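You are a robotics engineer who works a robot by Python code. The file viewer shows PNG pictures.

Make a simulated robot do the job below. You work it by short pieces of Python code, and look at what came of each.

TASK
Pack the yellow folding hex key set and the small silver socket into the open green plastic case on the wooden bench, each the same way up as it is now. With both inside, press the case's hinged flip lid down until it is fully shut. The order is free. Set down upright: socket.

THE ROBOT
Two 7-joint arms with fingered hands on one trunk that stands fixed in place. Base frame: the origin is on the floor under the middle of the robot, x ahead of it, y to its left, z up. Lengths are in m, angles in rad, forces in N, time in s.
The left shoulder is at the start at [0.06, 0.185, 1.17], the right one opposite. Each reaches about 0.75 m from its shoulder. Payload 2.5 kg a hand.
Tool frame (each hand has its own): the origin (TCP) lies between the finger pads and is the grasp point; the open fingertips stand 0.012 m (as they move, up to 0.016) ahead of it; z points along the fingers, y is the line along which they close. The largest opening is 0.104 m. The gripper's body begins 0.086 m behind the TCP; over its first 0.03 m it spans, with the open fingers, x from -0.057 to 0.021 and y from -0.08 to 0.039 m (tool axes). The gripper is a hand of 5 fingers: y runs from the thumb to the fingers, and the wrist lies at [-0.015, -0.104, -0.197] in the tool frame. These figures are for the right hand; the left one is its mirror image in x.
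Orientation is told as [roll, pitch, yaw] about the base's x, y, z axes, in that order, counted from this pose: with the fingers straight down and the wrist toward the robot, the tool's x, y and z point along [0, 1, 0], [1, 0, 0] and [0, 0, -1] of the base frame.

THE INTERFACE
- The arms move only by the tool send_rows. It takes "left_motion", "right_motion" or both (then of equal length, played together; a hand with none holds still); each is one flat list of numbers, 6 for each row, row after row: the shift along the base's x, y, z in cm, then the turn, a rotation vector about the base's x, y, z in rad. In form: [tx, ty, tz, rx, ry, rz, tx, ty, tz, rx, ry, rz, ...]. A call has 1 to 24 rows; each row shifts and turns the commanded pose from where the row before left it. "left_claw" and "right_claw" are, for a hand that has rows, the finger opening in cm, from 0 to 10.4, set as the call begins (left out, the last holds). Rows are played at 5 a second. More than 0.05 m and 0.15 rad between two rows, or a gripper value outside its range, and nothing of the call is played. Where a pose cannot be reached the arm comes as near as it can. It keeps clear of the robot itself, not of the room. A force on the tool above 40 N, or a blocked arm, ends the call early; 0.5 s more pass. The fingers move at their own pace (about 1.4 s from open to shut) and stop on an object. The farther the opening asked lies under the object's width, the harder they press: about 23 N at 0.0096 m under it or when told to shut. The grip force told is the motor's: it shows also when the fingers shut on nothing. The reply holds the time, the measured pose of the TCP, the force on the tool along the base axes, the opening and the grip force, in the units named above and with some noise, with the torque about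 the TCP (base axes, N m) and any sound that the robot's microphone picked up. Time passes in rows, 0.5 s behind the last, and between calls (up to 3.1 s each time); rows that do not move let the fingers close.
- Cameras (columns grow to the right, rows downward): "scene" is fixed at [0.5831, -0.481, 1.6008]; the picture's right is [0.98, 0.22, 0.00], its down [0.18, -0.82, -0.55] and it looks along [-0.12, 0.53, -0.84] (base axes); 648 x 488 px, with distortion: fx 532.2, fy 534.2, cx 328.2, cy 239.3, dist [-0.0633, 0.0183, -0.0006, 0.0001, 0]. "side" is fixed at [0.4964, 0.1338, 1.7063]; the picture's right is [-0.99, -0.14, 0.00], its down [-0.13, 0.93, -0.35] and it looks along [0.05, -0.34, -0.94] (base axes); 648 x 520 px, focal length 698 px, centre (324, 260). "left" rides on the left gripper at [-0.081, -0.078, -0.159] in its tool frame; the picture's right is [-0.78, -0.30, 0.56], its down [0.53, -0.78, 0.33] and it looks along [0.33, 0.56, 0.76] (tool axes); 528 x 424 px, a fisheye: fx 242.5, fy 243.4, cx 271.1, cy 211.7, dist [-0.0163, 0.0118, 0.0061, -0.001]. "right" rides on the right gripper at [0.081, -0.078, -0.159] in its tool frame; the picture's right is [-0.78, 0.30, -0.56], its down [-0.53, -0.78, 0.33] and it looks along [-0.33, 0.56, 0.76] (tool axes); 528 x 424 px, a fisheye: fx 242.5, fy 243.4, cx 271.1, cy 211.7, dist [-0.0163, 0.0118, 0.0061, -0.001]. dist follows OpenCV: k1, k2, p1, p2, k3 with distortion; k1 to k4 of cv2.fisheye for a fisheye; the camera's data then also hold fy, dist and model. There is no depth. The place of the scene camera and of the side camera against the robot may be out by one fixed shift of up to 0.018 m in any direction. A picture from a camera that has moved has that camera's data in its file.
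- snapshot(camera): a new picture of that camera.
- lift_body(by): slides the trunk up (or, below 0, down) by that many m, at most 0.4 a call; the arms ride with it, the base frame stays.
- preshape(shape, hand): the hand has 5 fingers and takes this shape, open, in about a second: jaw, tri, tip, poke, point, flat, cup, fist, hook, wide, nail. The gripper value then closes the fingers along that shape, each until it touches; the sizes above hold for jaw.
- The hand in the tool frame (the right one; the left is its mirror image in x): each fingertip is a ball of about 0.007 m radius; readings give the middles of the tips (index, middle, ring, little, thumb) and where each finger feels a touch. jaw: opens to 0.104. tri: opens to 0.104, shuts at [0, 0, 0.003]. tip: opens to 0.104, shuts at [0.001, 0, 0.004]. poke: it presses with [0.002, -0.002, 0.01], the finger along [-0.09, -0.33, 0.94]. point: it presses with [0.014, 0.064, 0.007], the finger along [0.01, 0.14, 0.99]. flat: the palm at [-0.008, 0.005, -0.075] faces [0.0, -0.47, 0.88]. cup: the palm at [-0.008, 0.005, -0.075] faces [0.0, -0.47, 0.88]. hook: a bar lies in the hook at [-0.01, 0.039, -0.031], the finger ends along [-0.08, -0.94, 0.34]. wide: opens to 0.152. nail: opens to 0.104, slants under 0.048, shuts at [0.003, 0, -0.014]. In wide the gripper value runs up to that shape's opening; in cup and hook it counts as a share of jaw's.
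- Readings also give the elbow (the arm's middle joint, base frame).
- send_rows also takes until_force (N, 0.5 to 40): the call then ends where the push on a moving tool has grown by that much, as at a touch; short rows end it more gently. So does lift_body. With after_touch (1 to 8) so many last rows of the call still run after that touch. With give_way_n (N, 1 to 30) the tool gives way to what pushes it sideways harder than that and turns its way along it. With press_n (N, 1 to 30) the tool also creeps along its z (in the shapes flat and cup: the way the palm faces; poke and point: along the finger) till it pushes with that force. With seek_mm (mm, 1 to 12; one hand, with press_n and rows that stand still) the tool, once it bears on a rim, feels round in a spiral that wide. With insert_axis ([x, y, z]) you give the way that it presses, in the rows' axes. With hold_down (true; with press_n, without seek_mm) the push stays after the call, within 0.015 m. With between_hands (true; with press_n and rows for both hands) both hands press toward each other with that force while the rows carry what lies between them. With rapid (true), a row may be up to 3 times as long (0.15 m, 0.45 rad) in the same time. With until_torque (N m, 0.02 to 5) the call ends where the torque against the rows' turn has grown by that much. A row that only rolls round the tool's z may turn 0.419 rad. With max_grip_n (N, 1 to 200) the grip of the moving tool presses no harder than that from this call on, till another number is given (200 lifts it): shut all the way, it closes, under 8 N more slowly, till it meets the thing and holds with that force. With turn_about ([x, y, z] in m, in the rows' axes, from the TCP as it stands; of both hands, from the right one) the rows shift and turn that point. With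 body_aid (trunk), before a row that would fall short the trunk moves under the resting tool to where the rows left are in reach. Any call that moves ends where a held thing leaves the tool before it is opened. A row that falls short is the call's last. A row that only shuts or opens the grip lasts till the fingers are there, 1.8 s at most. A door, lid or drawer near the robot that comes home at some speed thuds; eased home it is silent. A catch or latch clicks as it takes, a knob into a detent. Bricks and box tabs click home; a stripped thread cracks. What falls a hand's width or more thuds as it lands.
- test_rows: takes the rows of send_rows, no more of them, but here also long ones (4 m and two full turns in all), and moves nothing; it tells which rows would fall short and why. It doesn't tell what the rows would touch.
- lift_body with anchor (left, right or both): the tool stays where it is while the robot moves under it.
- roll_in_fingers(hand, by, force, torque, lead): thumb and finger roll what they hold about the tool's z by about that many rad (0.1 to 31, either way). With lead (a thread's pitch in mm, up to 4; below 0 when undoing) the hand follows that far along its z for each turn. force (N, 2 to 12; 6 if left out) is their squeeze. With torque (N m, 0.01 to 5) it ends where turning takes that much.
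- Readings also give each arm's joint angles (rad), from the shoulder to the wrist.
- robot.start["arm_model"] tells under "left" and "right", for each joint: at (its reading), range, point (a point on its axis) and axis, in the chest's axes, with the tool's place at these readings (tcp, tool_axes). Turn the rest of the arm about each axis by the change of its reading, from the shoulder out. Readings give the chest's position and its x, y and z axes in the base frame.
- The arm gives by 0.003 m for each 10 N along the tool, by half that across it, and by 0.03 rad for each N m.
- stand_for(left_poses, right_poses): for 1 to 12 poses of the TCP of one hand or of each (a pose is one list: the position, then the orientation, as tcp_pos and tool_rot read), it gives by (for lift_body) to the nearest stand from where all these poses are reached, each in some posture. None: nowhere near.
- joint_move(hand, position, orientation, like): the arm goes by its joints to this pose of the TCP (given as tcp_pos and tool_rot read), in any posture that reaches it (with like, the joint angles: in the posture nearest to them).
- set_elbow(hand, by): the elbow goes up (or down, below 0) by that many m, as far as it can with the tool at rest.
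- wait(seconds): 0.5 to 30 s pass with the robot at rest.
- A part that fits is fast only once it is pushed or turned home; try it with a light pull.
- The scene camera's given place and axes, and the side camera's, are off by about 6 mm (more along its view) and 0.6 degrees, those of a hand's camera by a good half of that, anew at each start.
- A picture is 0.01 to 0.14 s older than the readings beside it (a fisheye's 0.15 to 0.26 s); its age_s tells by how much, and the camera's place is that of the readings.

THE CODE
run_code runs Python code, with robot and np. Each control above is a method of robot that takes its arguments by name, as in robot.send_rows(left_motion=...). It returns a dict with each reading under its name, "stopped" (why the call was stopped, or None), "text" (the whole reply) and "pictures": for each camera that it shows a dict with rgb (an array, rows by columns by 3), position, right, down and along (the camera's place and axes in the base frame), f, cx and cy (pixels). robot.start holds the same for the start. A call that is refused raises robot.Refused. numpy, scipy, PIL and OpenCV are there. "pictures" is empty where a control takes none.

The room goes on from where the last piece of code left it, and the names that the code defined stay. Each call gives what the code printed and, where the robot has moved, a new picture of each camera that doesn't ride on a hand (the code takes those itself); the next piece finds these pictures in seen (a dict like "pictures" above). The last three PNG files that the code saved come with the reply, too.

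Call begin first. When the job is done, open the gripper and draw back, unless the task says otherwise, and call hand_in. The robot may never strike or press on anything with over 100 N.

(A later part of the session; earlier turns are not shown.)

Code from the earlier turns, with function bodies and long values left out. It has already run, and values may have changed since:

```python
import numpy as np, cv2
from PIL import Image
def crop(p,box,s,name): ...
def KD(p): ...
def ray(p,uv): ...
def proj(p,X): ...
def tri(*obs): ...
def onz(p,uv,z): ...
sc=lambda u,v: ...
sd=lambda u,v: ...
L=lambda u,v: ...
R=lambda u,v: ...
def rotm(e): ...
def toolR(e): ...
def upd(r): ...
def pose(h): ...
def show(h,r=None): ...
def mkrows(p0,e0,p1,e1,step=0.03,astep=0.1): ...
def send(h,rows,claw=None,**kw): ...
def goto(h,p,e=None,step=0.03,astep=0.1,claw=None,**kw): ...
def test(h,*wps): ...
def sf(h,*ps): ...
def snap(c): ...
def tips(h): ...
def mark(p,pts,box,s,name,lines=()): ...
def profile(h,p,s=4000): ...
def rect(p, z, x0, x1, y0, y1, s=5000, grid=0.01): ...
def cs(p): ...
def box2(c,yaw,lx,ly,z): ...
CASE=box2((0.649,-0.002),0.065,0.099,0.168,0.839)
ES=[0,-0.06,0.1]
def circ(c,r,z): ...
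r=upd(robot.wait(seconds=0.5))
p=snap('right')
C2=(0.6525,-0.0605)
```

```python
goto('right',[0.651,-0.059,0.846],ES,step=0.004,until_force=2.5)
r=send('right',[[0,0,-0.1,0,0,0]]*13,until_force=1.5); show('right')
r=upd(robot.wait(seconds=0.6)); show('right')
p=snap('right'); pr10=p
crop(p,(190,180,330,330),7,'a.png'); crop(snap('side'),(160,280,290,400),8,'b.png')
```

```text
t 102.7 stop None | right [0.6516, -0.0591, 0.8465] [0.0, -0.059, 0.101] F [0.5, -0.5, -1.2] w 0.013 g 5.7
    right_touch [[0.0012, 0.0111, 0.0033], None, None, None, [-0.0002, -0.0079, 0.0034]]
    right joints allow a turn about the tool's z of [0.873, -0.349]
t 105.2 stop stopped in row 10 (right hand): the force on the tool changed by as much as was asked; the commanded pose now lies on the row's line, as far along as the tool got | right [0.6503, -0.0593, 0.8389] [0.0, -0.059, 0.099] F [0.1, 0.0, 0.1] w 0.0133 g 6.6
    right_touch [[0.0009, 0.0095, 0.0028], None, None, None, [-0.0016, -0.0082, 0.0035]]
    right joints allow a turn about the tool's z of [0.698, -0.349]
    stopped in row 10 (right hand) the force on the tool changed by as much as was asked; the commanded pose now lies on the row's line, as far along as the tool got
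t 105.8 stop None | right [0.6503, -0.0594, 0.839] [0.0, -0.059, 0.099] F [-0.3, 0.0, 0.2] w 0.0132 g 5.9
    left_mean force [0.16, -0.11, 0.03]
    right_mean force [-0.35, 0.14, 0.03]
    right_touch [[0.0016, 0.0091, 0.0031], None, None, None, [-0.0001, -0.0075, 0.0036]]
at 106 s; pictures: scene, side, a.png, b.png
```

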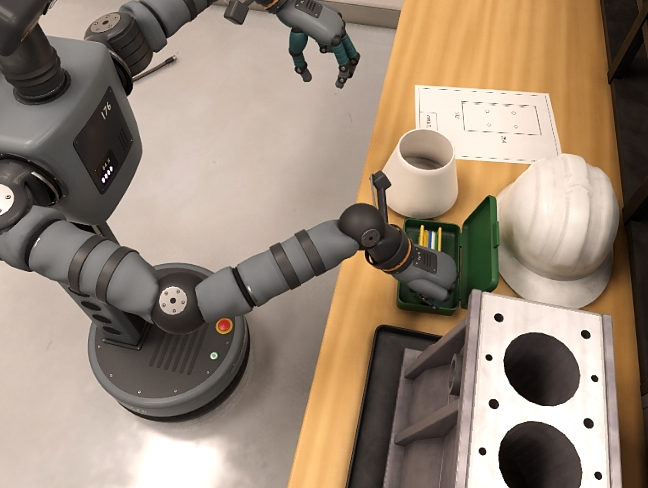

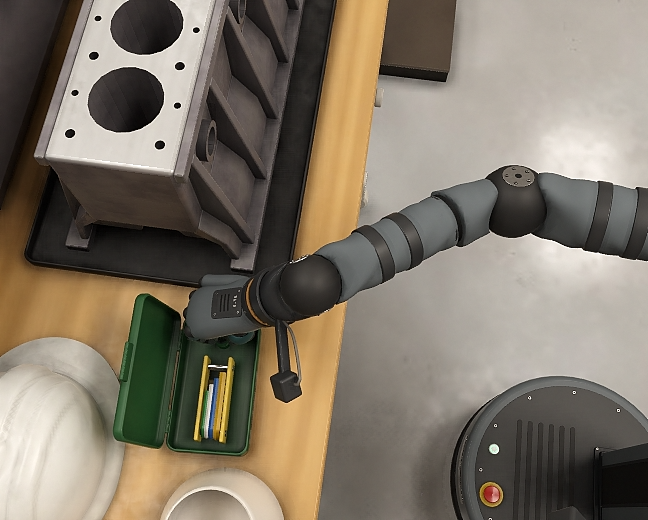

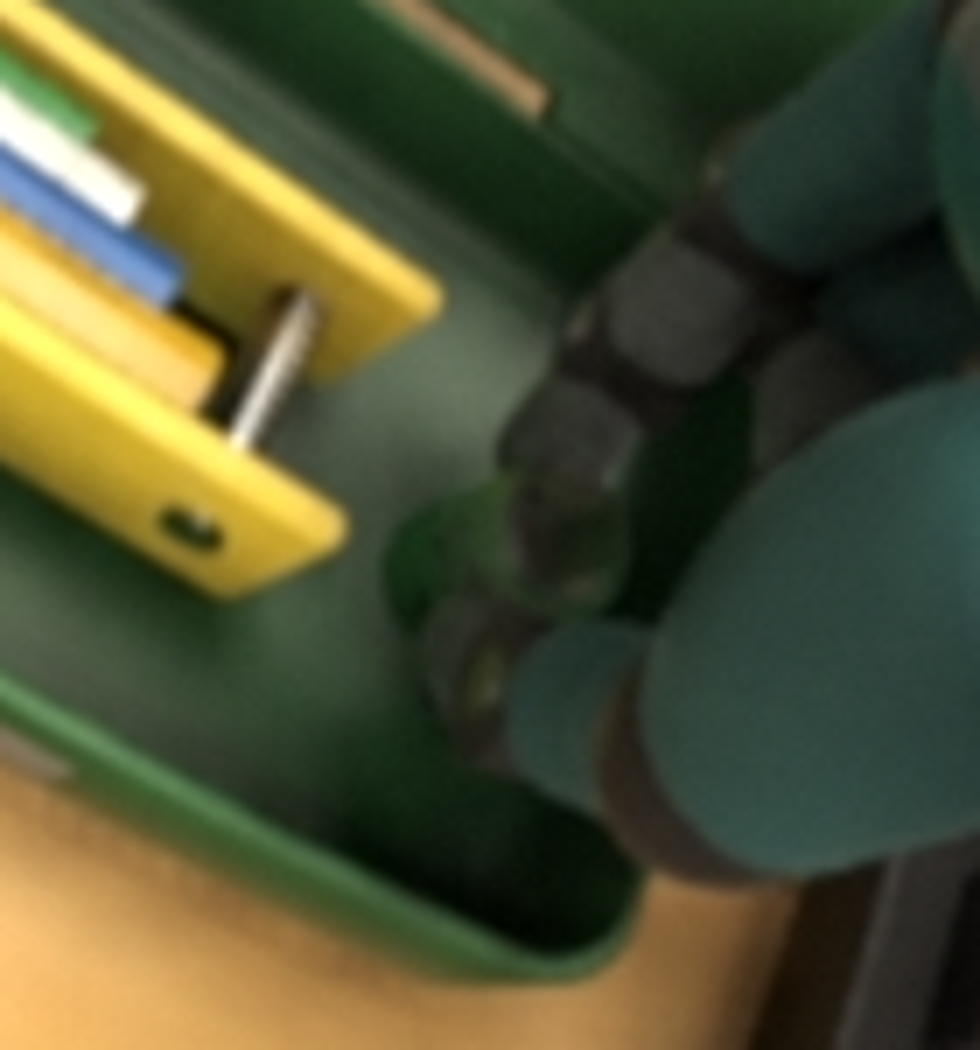

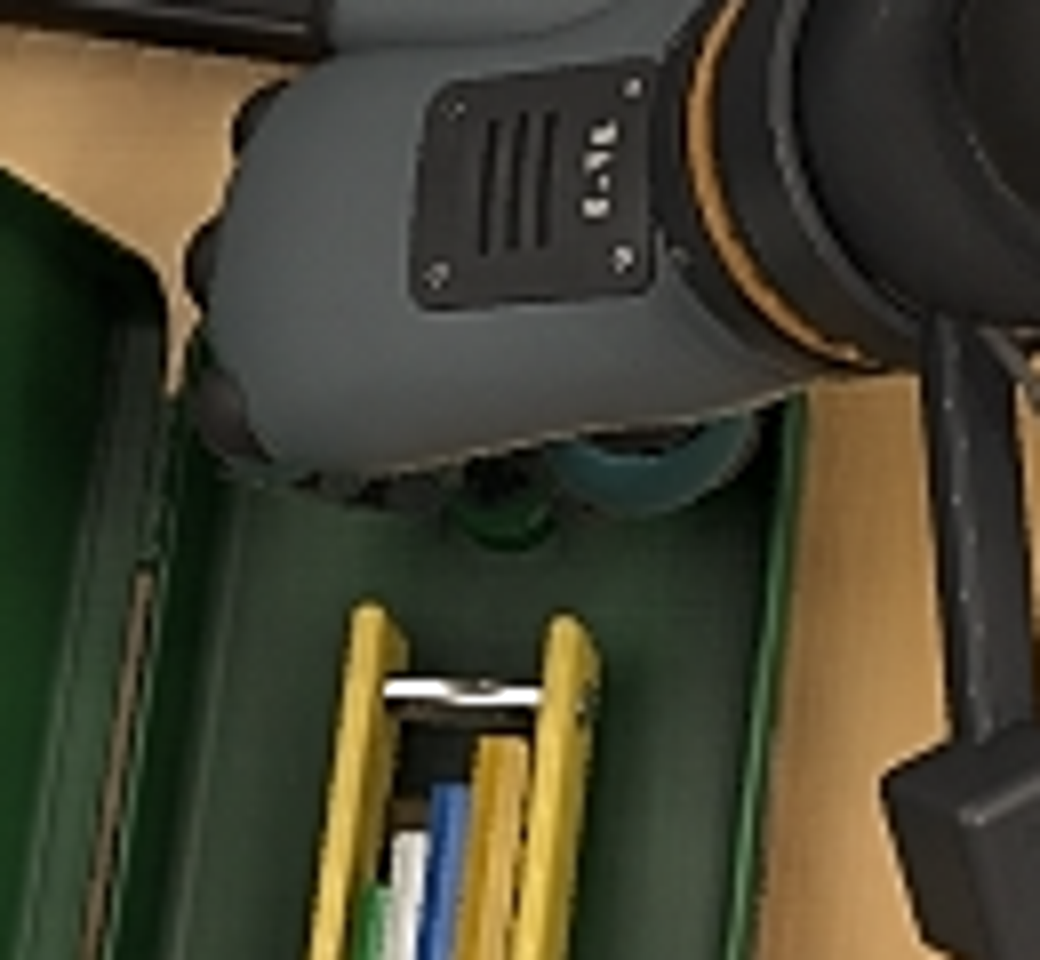

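```python
r=send('right',[[0,0,-0.05,0,0,0]]*2+[[0]*6]*5); show('right')
```

```text
t 107.2 stop None | right [0.6507, -0.0591, 0.8385] [0.0, -0.059, 0.101] F [-0.2, 0.3, 2.3] w 0.0126 g 6.0
    left_mean force [0.15, -0.18, 0.18]
    right_mean force [-0.18, -0.18, 2.51]
    right_touch [[0.0005, 0.0089, 0.0031], None, None, None, [0.0001, -0.0086, 0.0041]]
    right joints allow a turn about the tool's z of [0.873, -0.349]
at 107 s; pictures: scene, side
```

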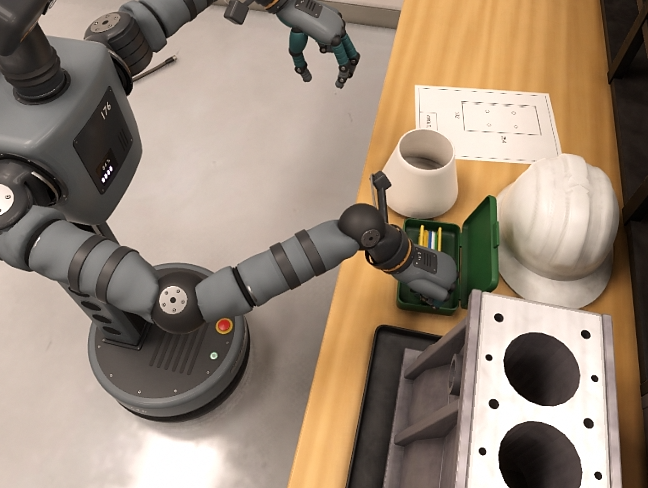

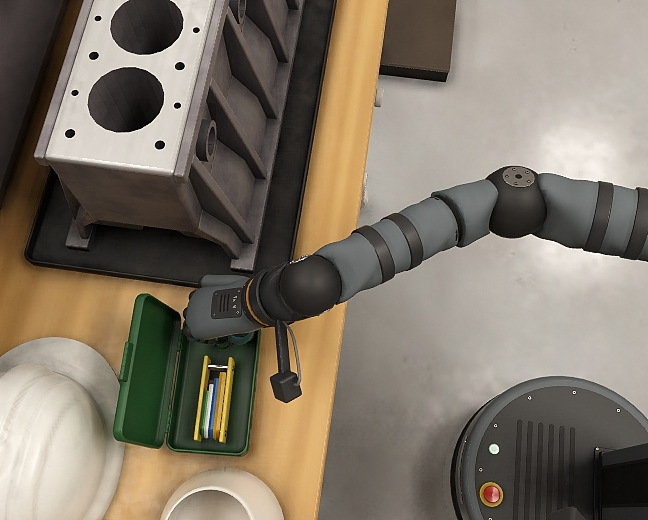

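```python
r=send('right',[[0,0,0.05,0,0,0]]+[[0]*6]*2); show('right')
r=send('right',[[0]*6]*6,claw=3.2); show('right')
crop(snap('right'),(190,180,330,330),7,'a.png')
```

```text
t 108.2 stop None | right [0.6502, -0.0591, 0.8388] [0.0, -0.059, 0.101] F [0.1, 0.5, 1.2] w 0.0125 g 6.2
    left_mean force [0.17, -0.33, 0.08]
    right_mean force [0.56, -0.17, 2.23]
    right_touch [[0.0009, 0.0091, 0.0021], None, None, None, [0.0005, -0.0079, 0.0036]]
    right joints allow a turn about the tool's z of [0.873, -0.349]
t 110.3 stop None | right [0.6511, -0.0596, 0.838] [0.0, -0.059, 0.099] F [-0.9, -0.2, 0.4] w 0.0287 g 0.1
    left_mean force [0.22, 0.05, 0.02]
    right_mean force [0.03, -0.1, 0.69]
    right joints allow a turn about the tool's z of [0.873, -0.349]
at 110 s; pictures: scene, side, a.png
```

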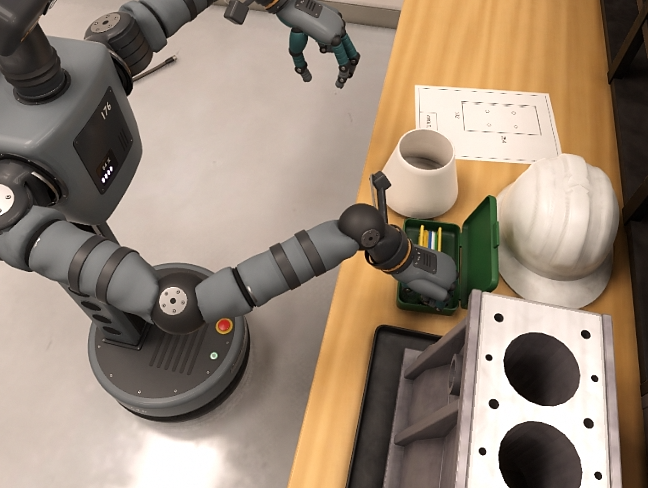

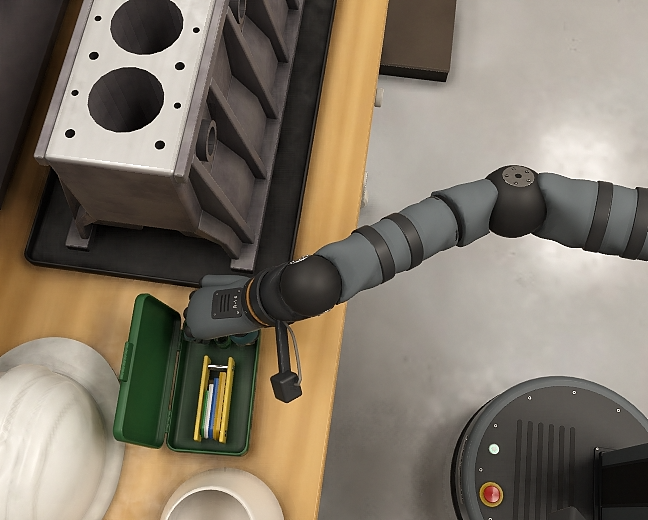

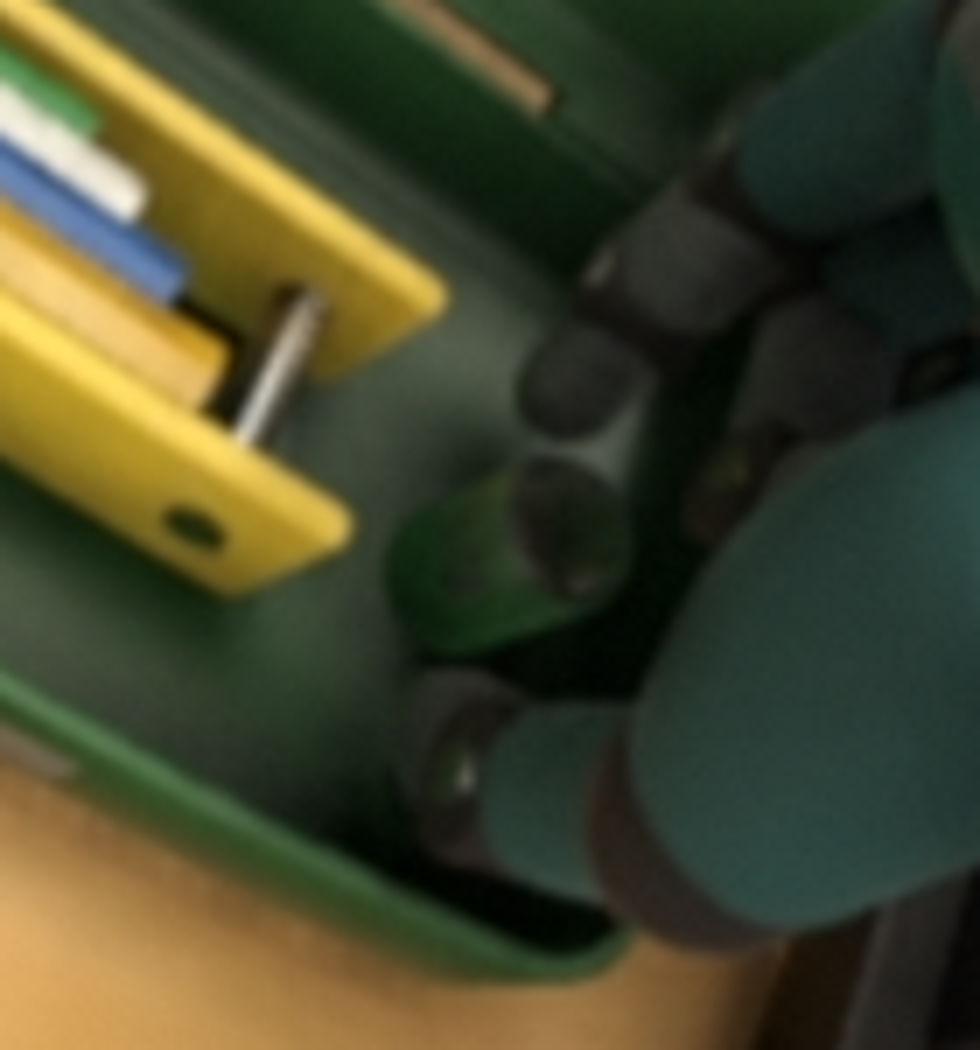

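```python
r=send('right',[[0,0,0.4,0,0,0]]*8+[[0,0,1.0,0,0,0]]*3); show('right')
goto('right',[0.61,-0.055,0.98],ES,step=0.02)
prA=snap('right')
goto('right',[0.48,-0.2,1.03],[0,-0.2,0.1])
sp=snap('side'); scp=snap('scene')
crop(sp,(0,280,280,520),4,'a.png'); crop(scp,(380,140,630,330),5,'b.png'); Image.fromarray(prA['rgb']).resize((1056,848),Image.BICUBIC).save('c.png')
```

```text
t 112.9 stop None | right [0.6504, -0.0597, 0.8996] [0.0, -0.059, 0.099] F [-0.3, 0.7, 0.3] w 0.0287 g 0.0
    right joints allow a turn about the tool's z of [0.698, -0.175]
t 114.4 stop None | right [0.6111, -0.0561, 0.9814] [0.0, -0.06, 0.1] F [0.8, -0.9, -0.1] w 0.0287 g 0.1
    right joints allow a turn about the tool's z of [1.047, -0.349]
t 116.3 stop None | right [0.479, -0.2004, 1.0294] [0.004, -0.203, 0.097] F [0.1, -0.1, -0.2] w 0.0287 g 0.0
    right joints allow a turn about the tool's z of [2.443, -0.349]
at 116 s; pictures: scene, side, a.png, b.png, c.png
```

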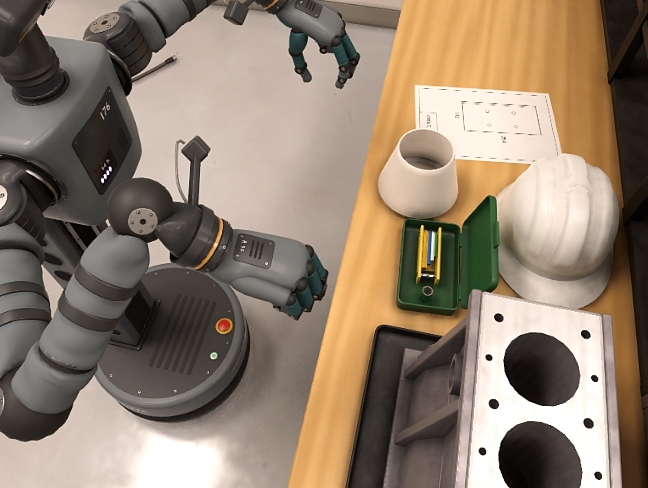

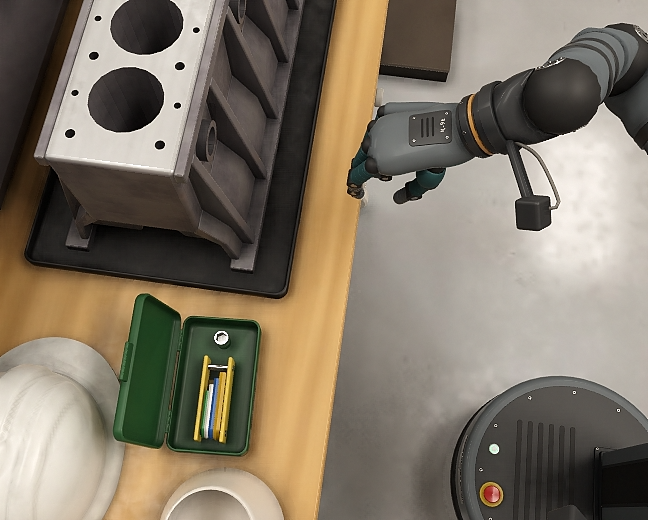

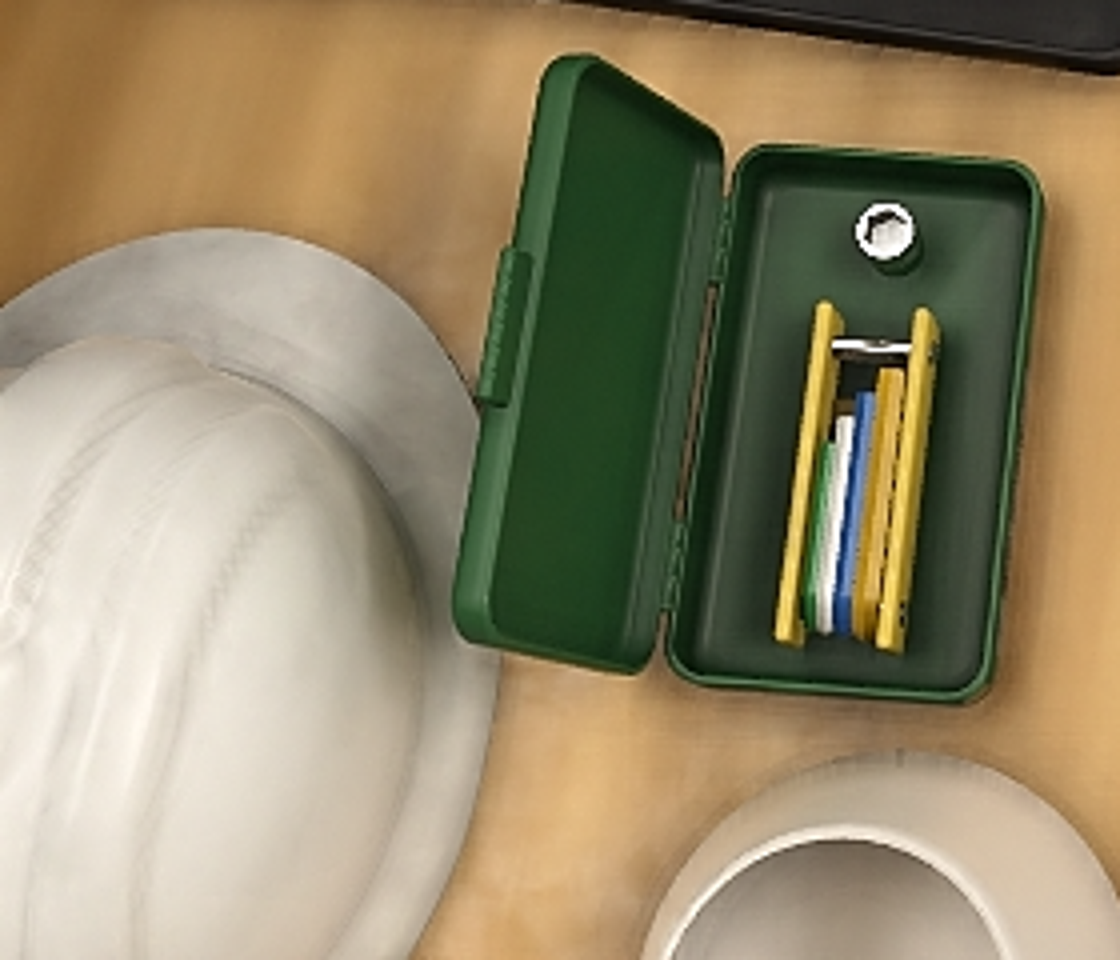

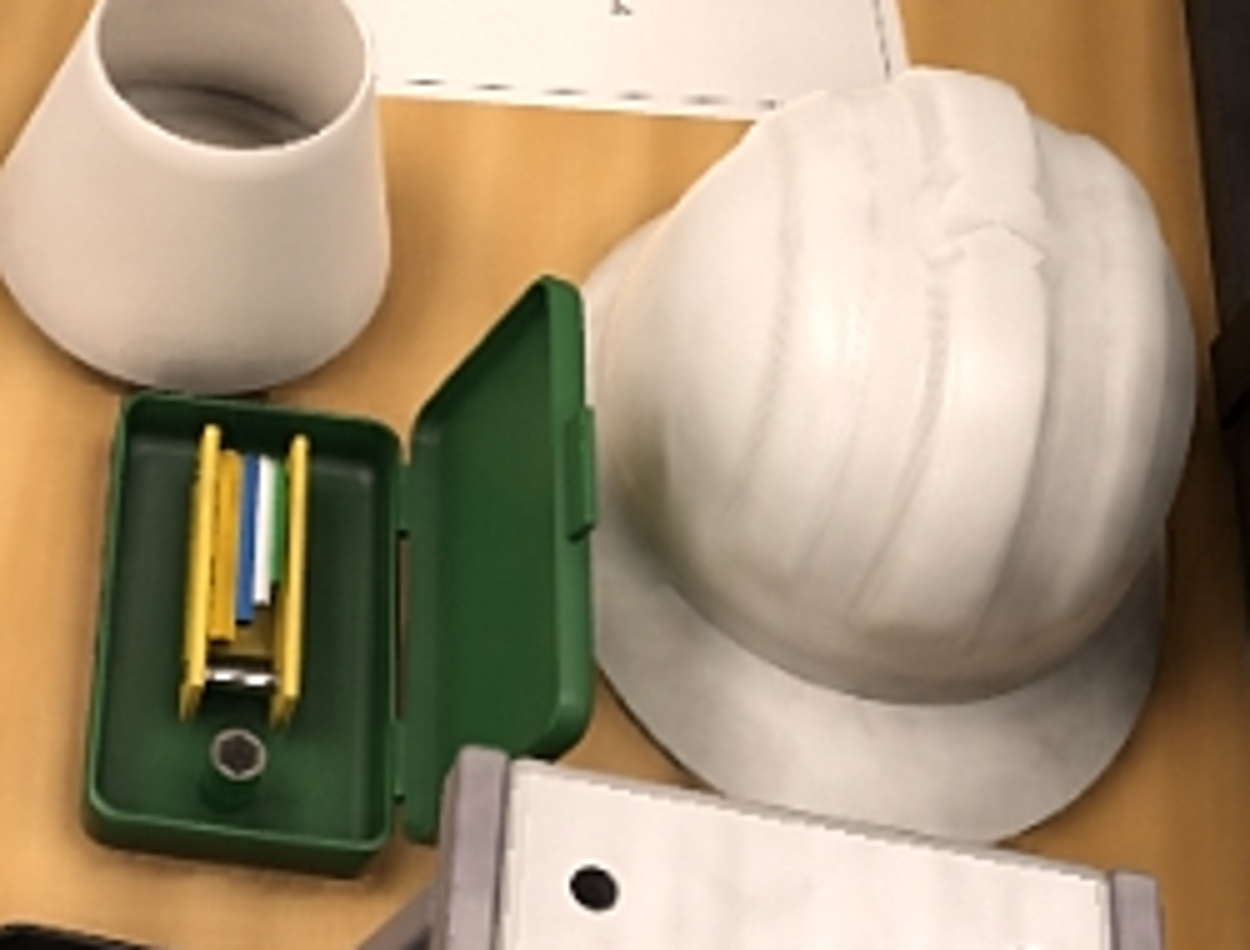

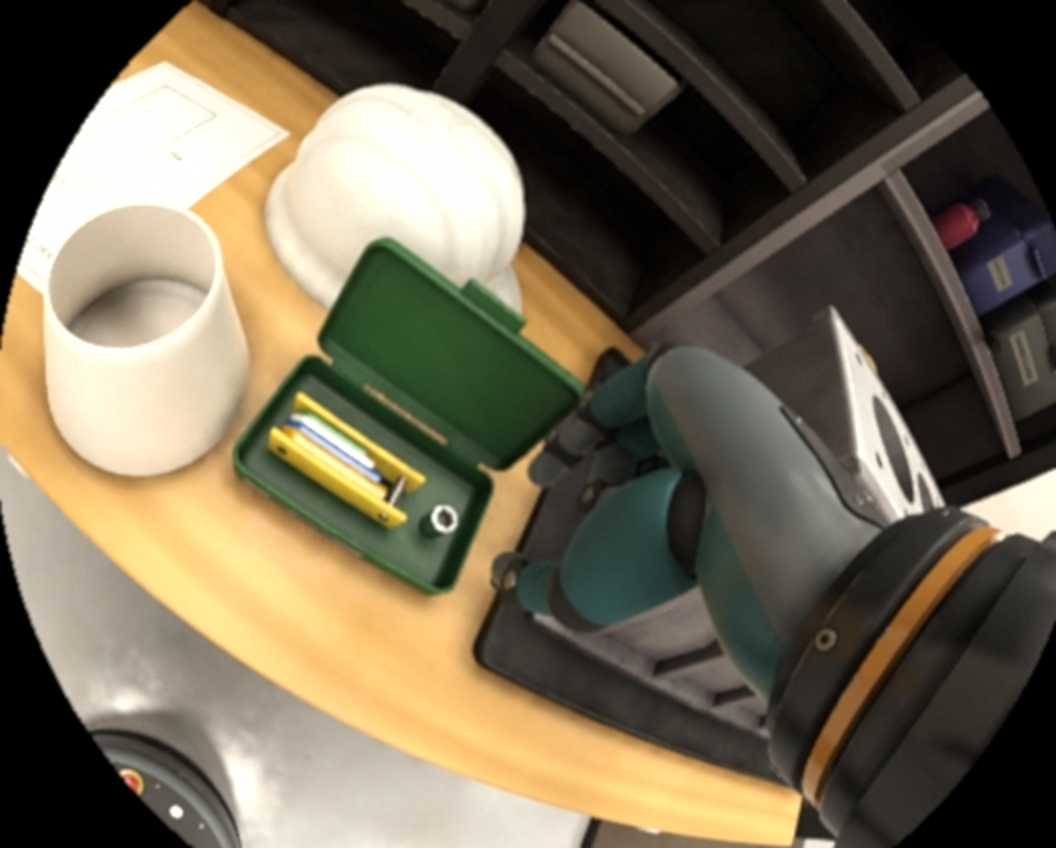

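```python
CC=np.array([0.649,-0.002,0]); CY=0.065; RZ=rotm([0,0,CY])
def cw(u,v,z): return CC+RZ@np.array([u,v,0])+np.array([0,0,z])
HU,HZ=0.051,0.841
def lidpt(th,r,h,v):  # r along lid from hinge, h above rim plane of lid
    return cw(HU-r*np.cos(th)+h*np.sin(th),v,HZ+r*np.sin(th)+h*np.cos(th))
def lidlines(th,L=0.101,H=0.013):
    o=[[lidpt(th,r,h,v) for r,v in [(0.002,-.084),(L,-.084),(L,.084),(0.002,.084),(0.002,-.084)]] for h in (0,H)]
    o.append([lidpt(th,r,0.004,v) for r,v in [(L,-.021),(L+.01,-.021),(L+.01,.021),(L,.021)]])
    return o
th=np.radians(106)
mark(cs(sp),[],(90,280,280,470),5,'a.png',lidlines(th)+[CASE])
mark(prA,[],(100,100,320,320),5,'b.png',lidlines(th)+[CASE])
goto('right',[0.45,-0.14,1.1],[0.6,-0.1,0.05])
goto('right',[0.44,-0.06,1.2],[1.2,0,0])
r=upd(robot.preshape(shape='hook',hand='right')); print(r['right_fingertips'],r['right_width'])
ims=[profile('right',cs(snap('side')))]
r=send('right',[[0]*6]*5,claw=6); print(r['right_fingertips'],r['right_width']); ims.append(profile('right',cs(snap('side'))))
Image.fromarray(np.hstack(ims)).save('c.png')
```

```text
t 118.7 stop None | right [0.4499, -0.138, 1.0995] [0.593, -0.102, 0.052] F [0.0, -0.8, 0.5] w 0.0287 g 0.1
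    right joints allow a turn about the tool's z of [1.92, -0.698]
t 120.6 stop None | right [0.4401, -0.0617, 1.2013] [1.202, 0.004, 0.007] F [-0.3, 0.1, 0.4] w 0.0287 g 0.1
    right joints allow a turn about the tool's z of [1.571, -1.047]
[[0.0078, 0.0331, -0.0154], [-0.0112, 0.0374, -0.0099], [-0.0285, 0.0353, -0.0124], [-0.0464, 0.0251, -0.0277], [0.0489, 0.0489, -0.0414]] 0.0402
[[0.0078, 0.0138, -0.0286], [-0.0096, 0.0151, -0.0249], [-0.027, 0.0105, -0.0294], [-0.0451, 0.0062, -0.0436], [0.0491, 0.0476, -0.0415]] 0.0231
at 124 s; pictures: scene, side, a.png, b.png, c.png
```

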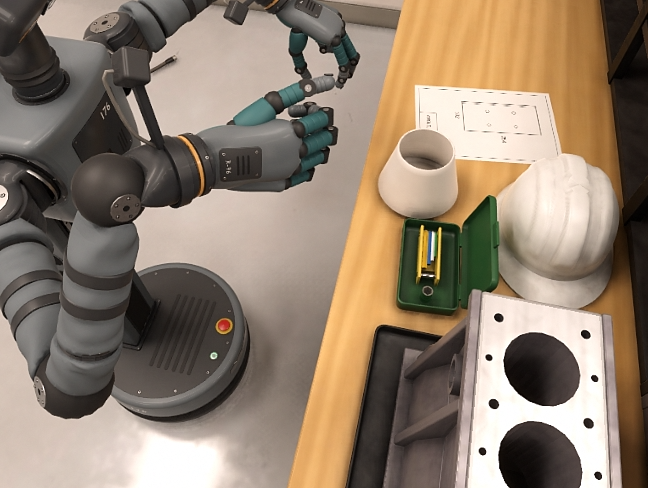

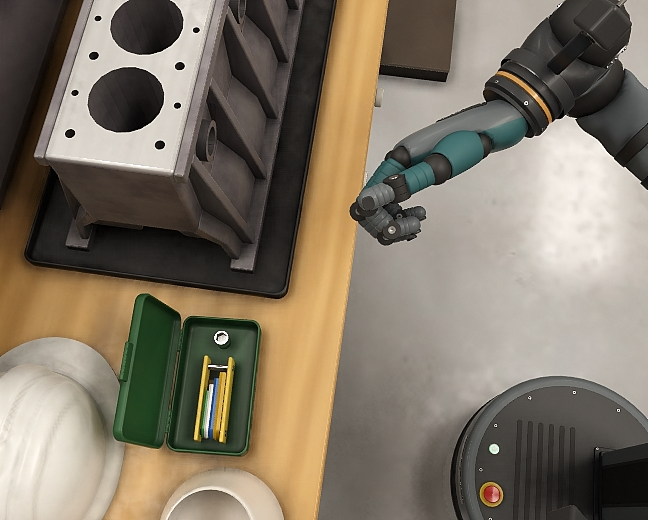

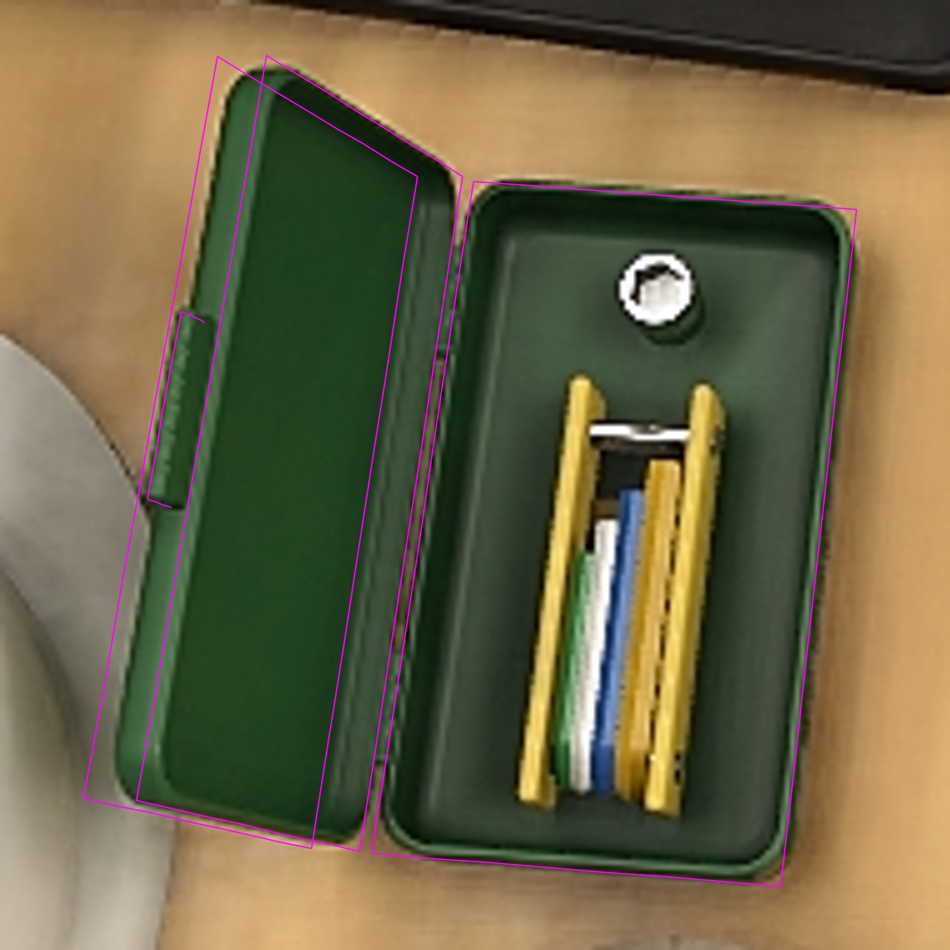

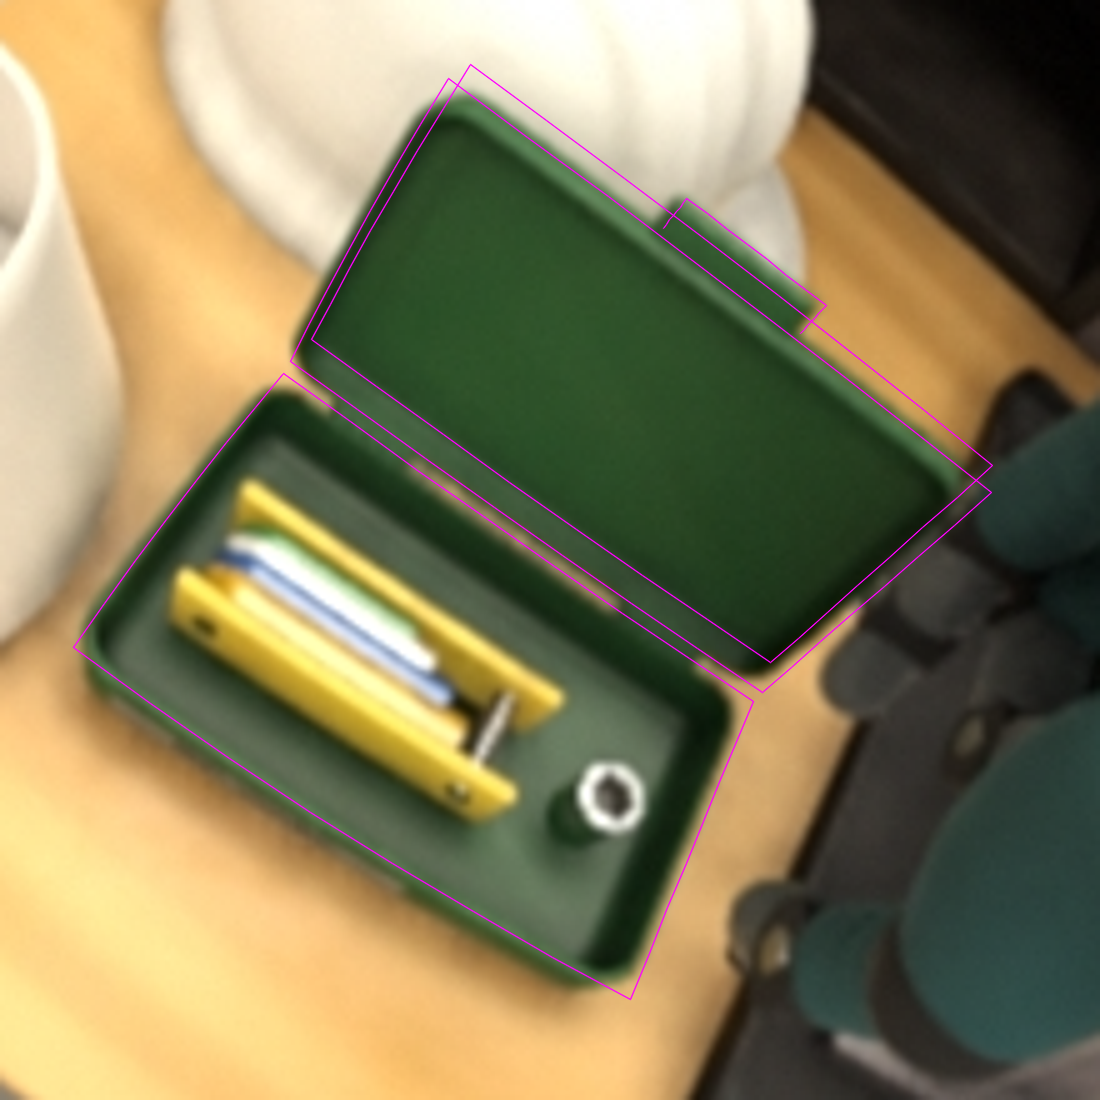

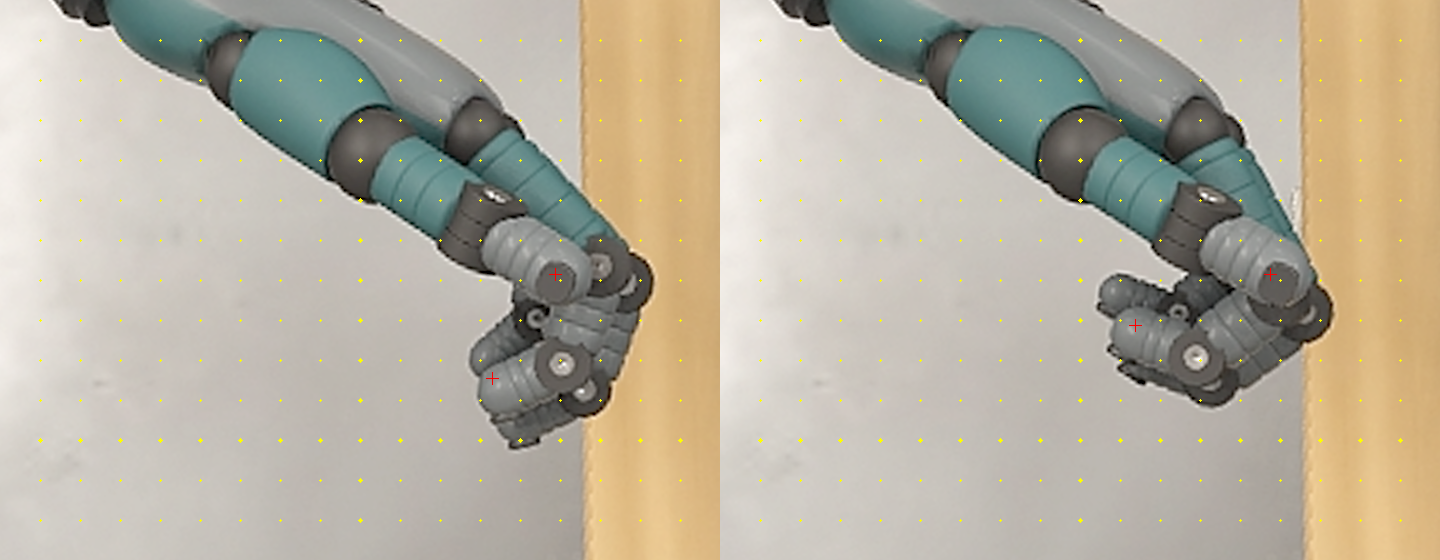

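```python
r=send('right',[[0]*6]*5,claw=10.4); print(r['right_fingertips']); HT=np.array(r['right_fingertips'])
IDX=HT[0].copy()
def tcp_for(tipw,e): return np.array(tipw)-toolR(e)@IDX
def tocase(X):
    X=np.atleast_2d(X); return ((X-CC)@RZ).round(4)
for pt in (-0.7,-0.8):
    EH=[0,pt,0.335]
    print(pt,tocase(tcp_for(cw(0.103,0,0.922),EH)+HT@toolR(EH).T))
    test('right',([0.48,-0.12,1.1],[0.4,-0.4,0.2]),([0.6,-0.03,1.0],EH),(tcp_for(cw(0.103,0,0.975),EH),EH),(tcp_for(cw(0.106,0,0.922),EH),EH),
      *[(tcp_for(lidpt(np.radians(a),0.088,0.019,0),EH),EH) for a in (105,90,70,50,30)])
```

```text
[[0.0073, 0.0335, -0.016], [-0.0103, 0.0374, -0.0112], [-0.0287, 0.0317, -0.0146], [-0.0467, 0.0207, -0.0295], [0.0491, 0.0476, -0.0415]]
-0.7 [[ 0.103  -0.      0.922 ]
 [ 0.1135 -0.0153  0.9208]
 [ 0.1121 -0.0348  0.9198]
 [ 0.0996 -0.057   0.9241]
 [ 0.0864  0.0388  0.9506]]
right hand would fall short: row 7, 8, 9 (row 7: joint 5 at its end (1 is at the shoulder); short by 0.017 m and 0.0 rad; another posture of the arm reaches the last pose; with body_aid the robot looks for a place from which the rows are in reach)
right fingertips at the last pose, as now bent (base frame): [[0.633, -0.002, 0.901], [0.645, -0.016, 0.9], [0.644, -0.037, 0.899], [0.634, -0.059, 0.904], [0.614, 0.035, 0.931]]
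-0.8 [[ 0.103  -0.      0.922 ]
 [ 0.1136 -0.0153  0.9215]
 [ 0.1124 -0.0348  0.9197]
 [ 0.0995 -0.057   0.9222]
 [ 0.0837  0.038   0.9499]]
right hand would fall short: row 3, 6, 7, 8, 9 (row 3: joint 5 at its end (1 is at the shoulder); short by 0.14 m and 0.0 rad; another posture of the arm reaches the last pose; with body_aid the robot looks for a place from which the rows are in reach)
right fingertips at the last pose, as now bent (base frame): [[0.633, -0.002, 0.901], [0.645, -0.016, 0.9], [0.645, -0.037, 0.899], [0.634, -0.06, 0.902], [0.611, 0.034, 0.93]]
at 125 s; pictures: scene, side
```

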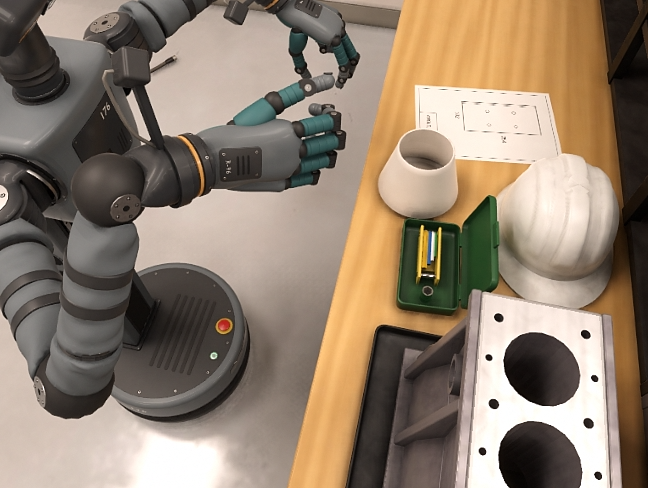

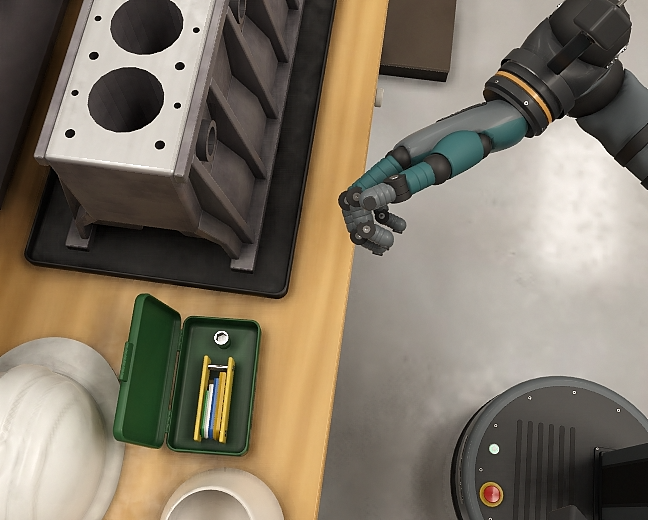

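```python
def arcpose(a,p0=-0.7,p1=-0.35,yaw=0.335,v=0,r=0.088,h=0.019):
    e=[0,float(np.interp(a,[30,105],[p1,p0])),yaw]
    return tcp_for(lidpt(np.radians(a),r,h,v),e),e
for p0,p1,yaw in ((-0.7,-0.35,0.335),(-0.65,-0.3,0.335),(-0.6,-0.3,0.335)):
    EH=[0,p0,yaw]
    print(p0,p1,yaw)
    test('right',([0.48,-0.12,1.1],[0.4,-0.2,0.2]),([0.6,-0.03,1.0],[0,-0.35,0.3]),(tcp_for(cw(0.106,0,0.97),EH),EH),(tcp_for(cw(0.108,0,0.922),EH),EH),
      *[arcpose(a,p0,p1,yaw) for a in (105,90,70,50,30,10)])
```

```text
-0.7 -0.35 0.335
every row is in reach
right fingertips at the last pose, as now bent (base frame): [[0.616, -0.003, 0.875], [0.627, -0.018, 0.872], [0.627, -0.038, 0.873], [0.619, -0.06, 0.884], [0.607, 0.037, 0.905]]
-0.65 -0.3 0.335
every row is in reach
right fingertips at the last pose, as now bent (base frame): [[0.616, -0.003, 0.875], [0.627, -0.018, 0.871], [0.627, -0.038, 0.873], [0.62, -0.06, 0.884], [0.609, 0.038, 0.904]]
-0.6 -0.3 0.335
every row is in reach
right fingertips at the last pose, as now bent (base frame): [[0.616, -0.003, 0.875], [0.627, -0.018, 0.871], [0.627, -0.038, 0.873], [0.62, -0.06, 0.884], [0.609, 0.038, 0.904]]
at 125 s; pictures: scene, side
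```

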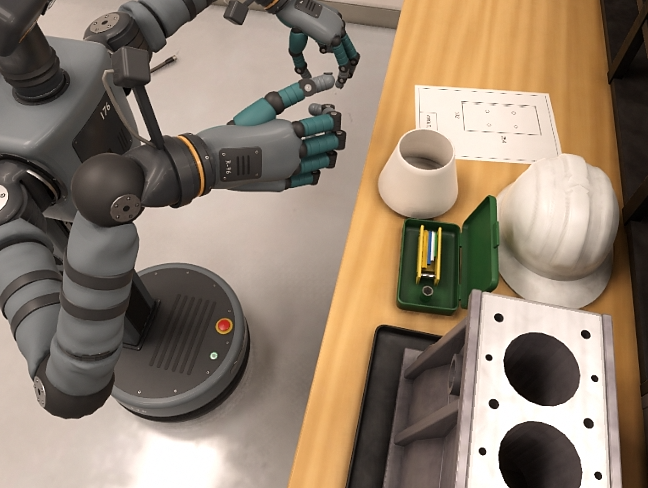

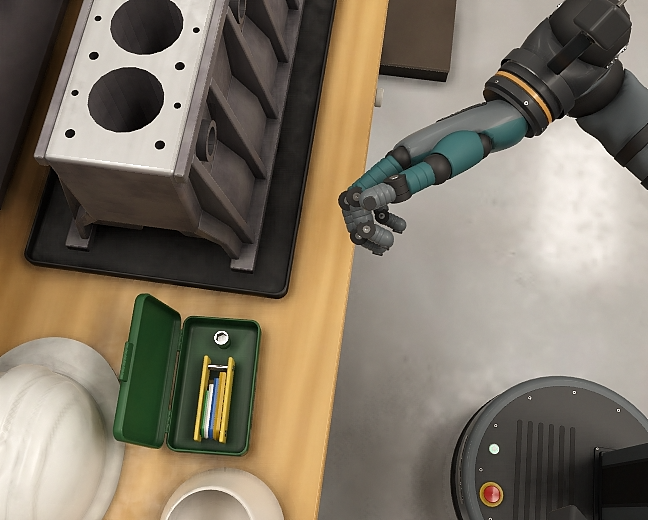

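```python
EH=[0,-0.65,0.335]
goto('right',[0.48,-0.12,1.1],[0.4,-0.2,0.2])
goto('right',[0.6,-0.03,1.0],[0,-0.35,0.3])
goto('right',tcp_for(cw(0.106,0,0.98),EH),EH,step=0.015,astep=0.05,until_force=3)
r=upd(robot.wait(seconds=0.5)); print(tocase(tips('right')),r['right_joint angles'])
p=snap('right'); Image.fromarray(p['rgb']).resize((1056,848),Image.BICUBIC).save('a.png')
crop(snap('side'),(40,280,280,480),5,'b.png'); crop(snap('scene'),(400,150,580,320),6,'c.png')
```

```text
t 127.5 stop None | right [0.4805, -0.1188, 1.0989] [0.405, -0.202, 0.2] F [-0.2, 0.0, 1.5] w 0.0399 g 0.1
    right joints allow a turn about the tool's z of [2.094, -0.524]
t 129.2 stop None | right [0.599, -0.0277, 1.0009] [0.001, -0.352, 0.301] F [-0.3, -0.5, 0.2] w 0.0399 g 0.0
    right joints allow a turn about the tool's z of [1.571, -0.349]
t 136.4 stop None | right [0.7405, -0.0105, 0.9481] [-0.004, -0.651, 0.336] F [-0.1, -1.1, 0.4] w 0.0399 g 0.1
    right joints allow a turn about the tool's z of [0.873, 0.0]
[[ 0.1053 -0.0027  0.9809]
 [ 0.1158 -0.0181  0.9795]
 [ 0.1143 -0.0376  0.9788]
 [ 0.1019 -0.0596  0.9841]
 [ 0.0902  0.0365  1.0096]] [1.47, 0.183, -1.265, 0.803, -2.403, 0.475, -2.569]
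at 137 s; pictures: scene, side, a.png, b.png, c.png
```

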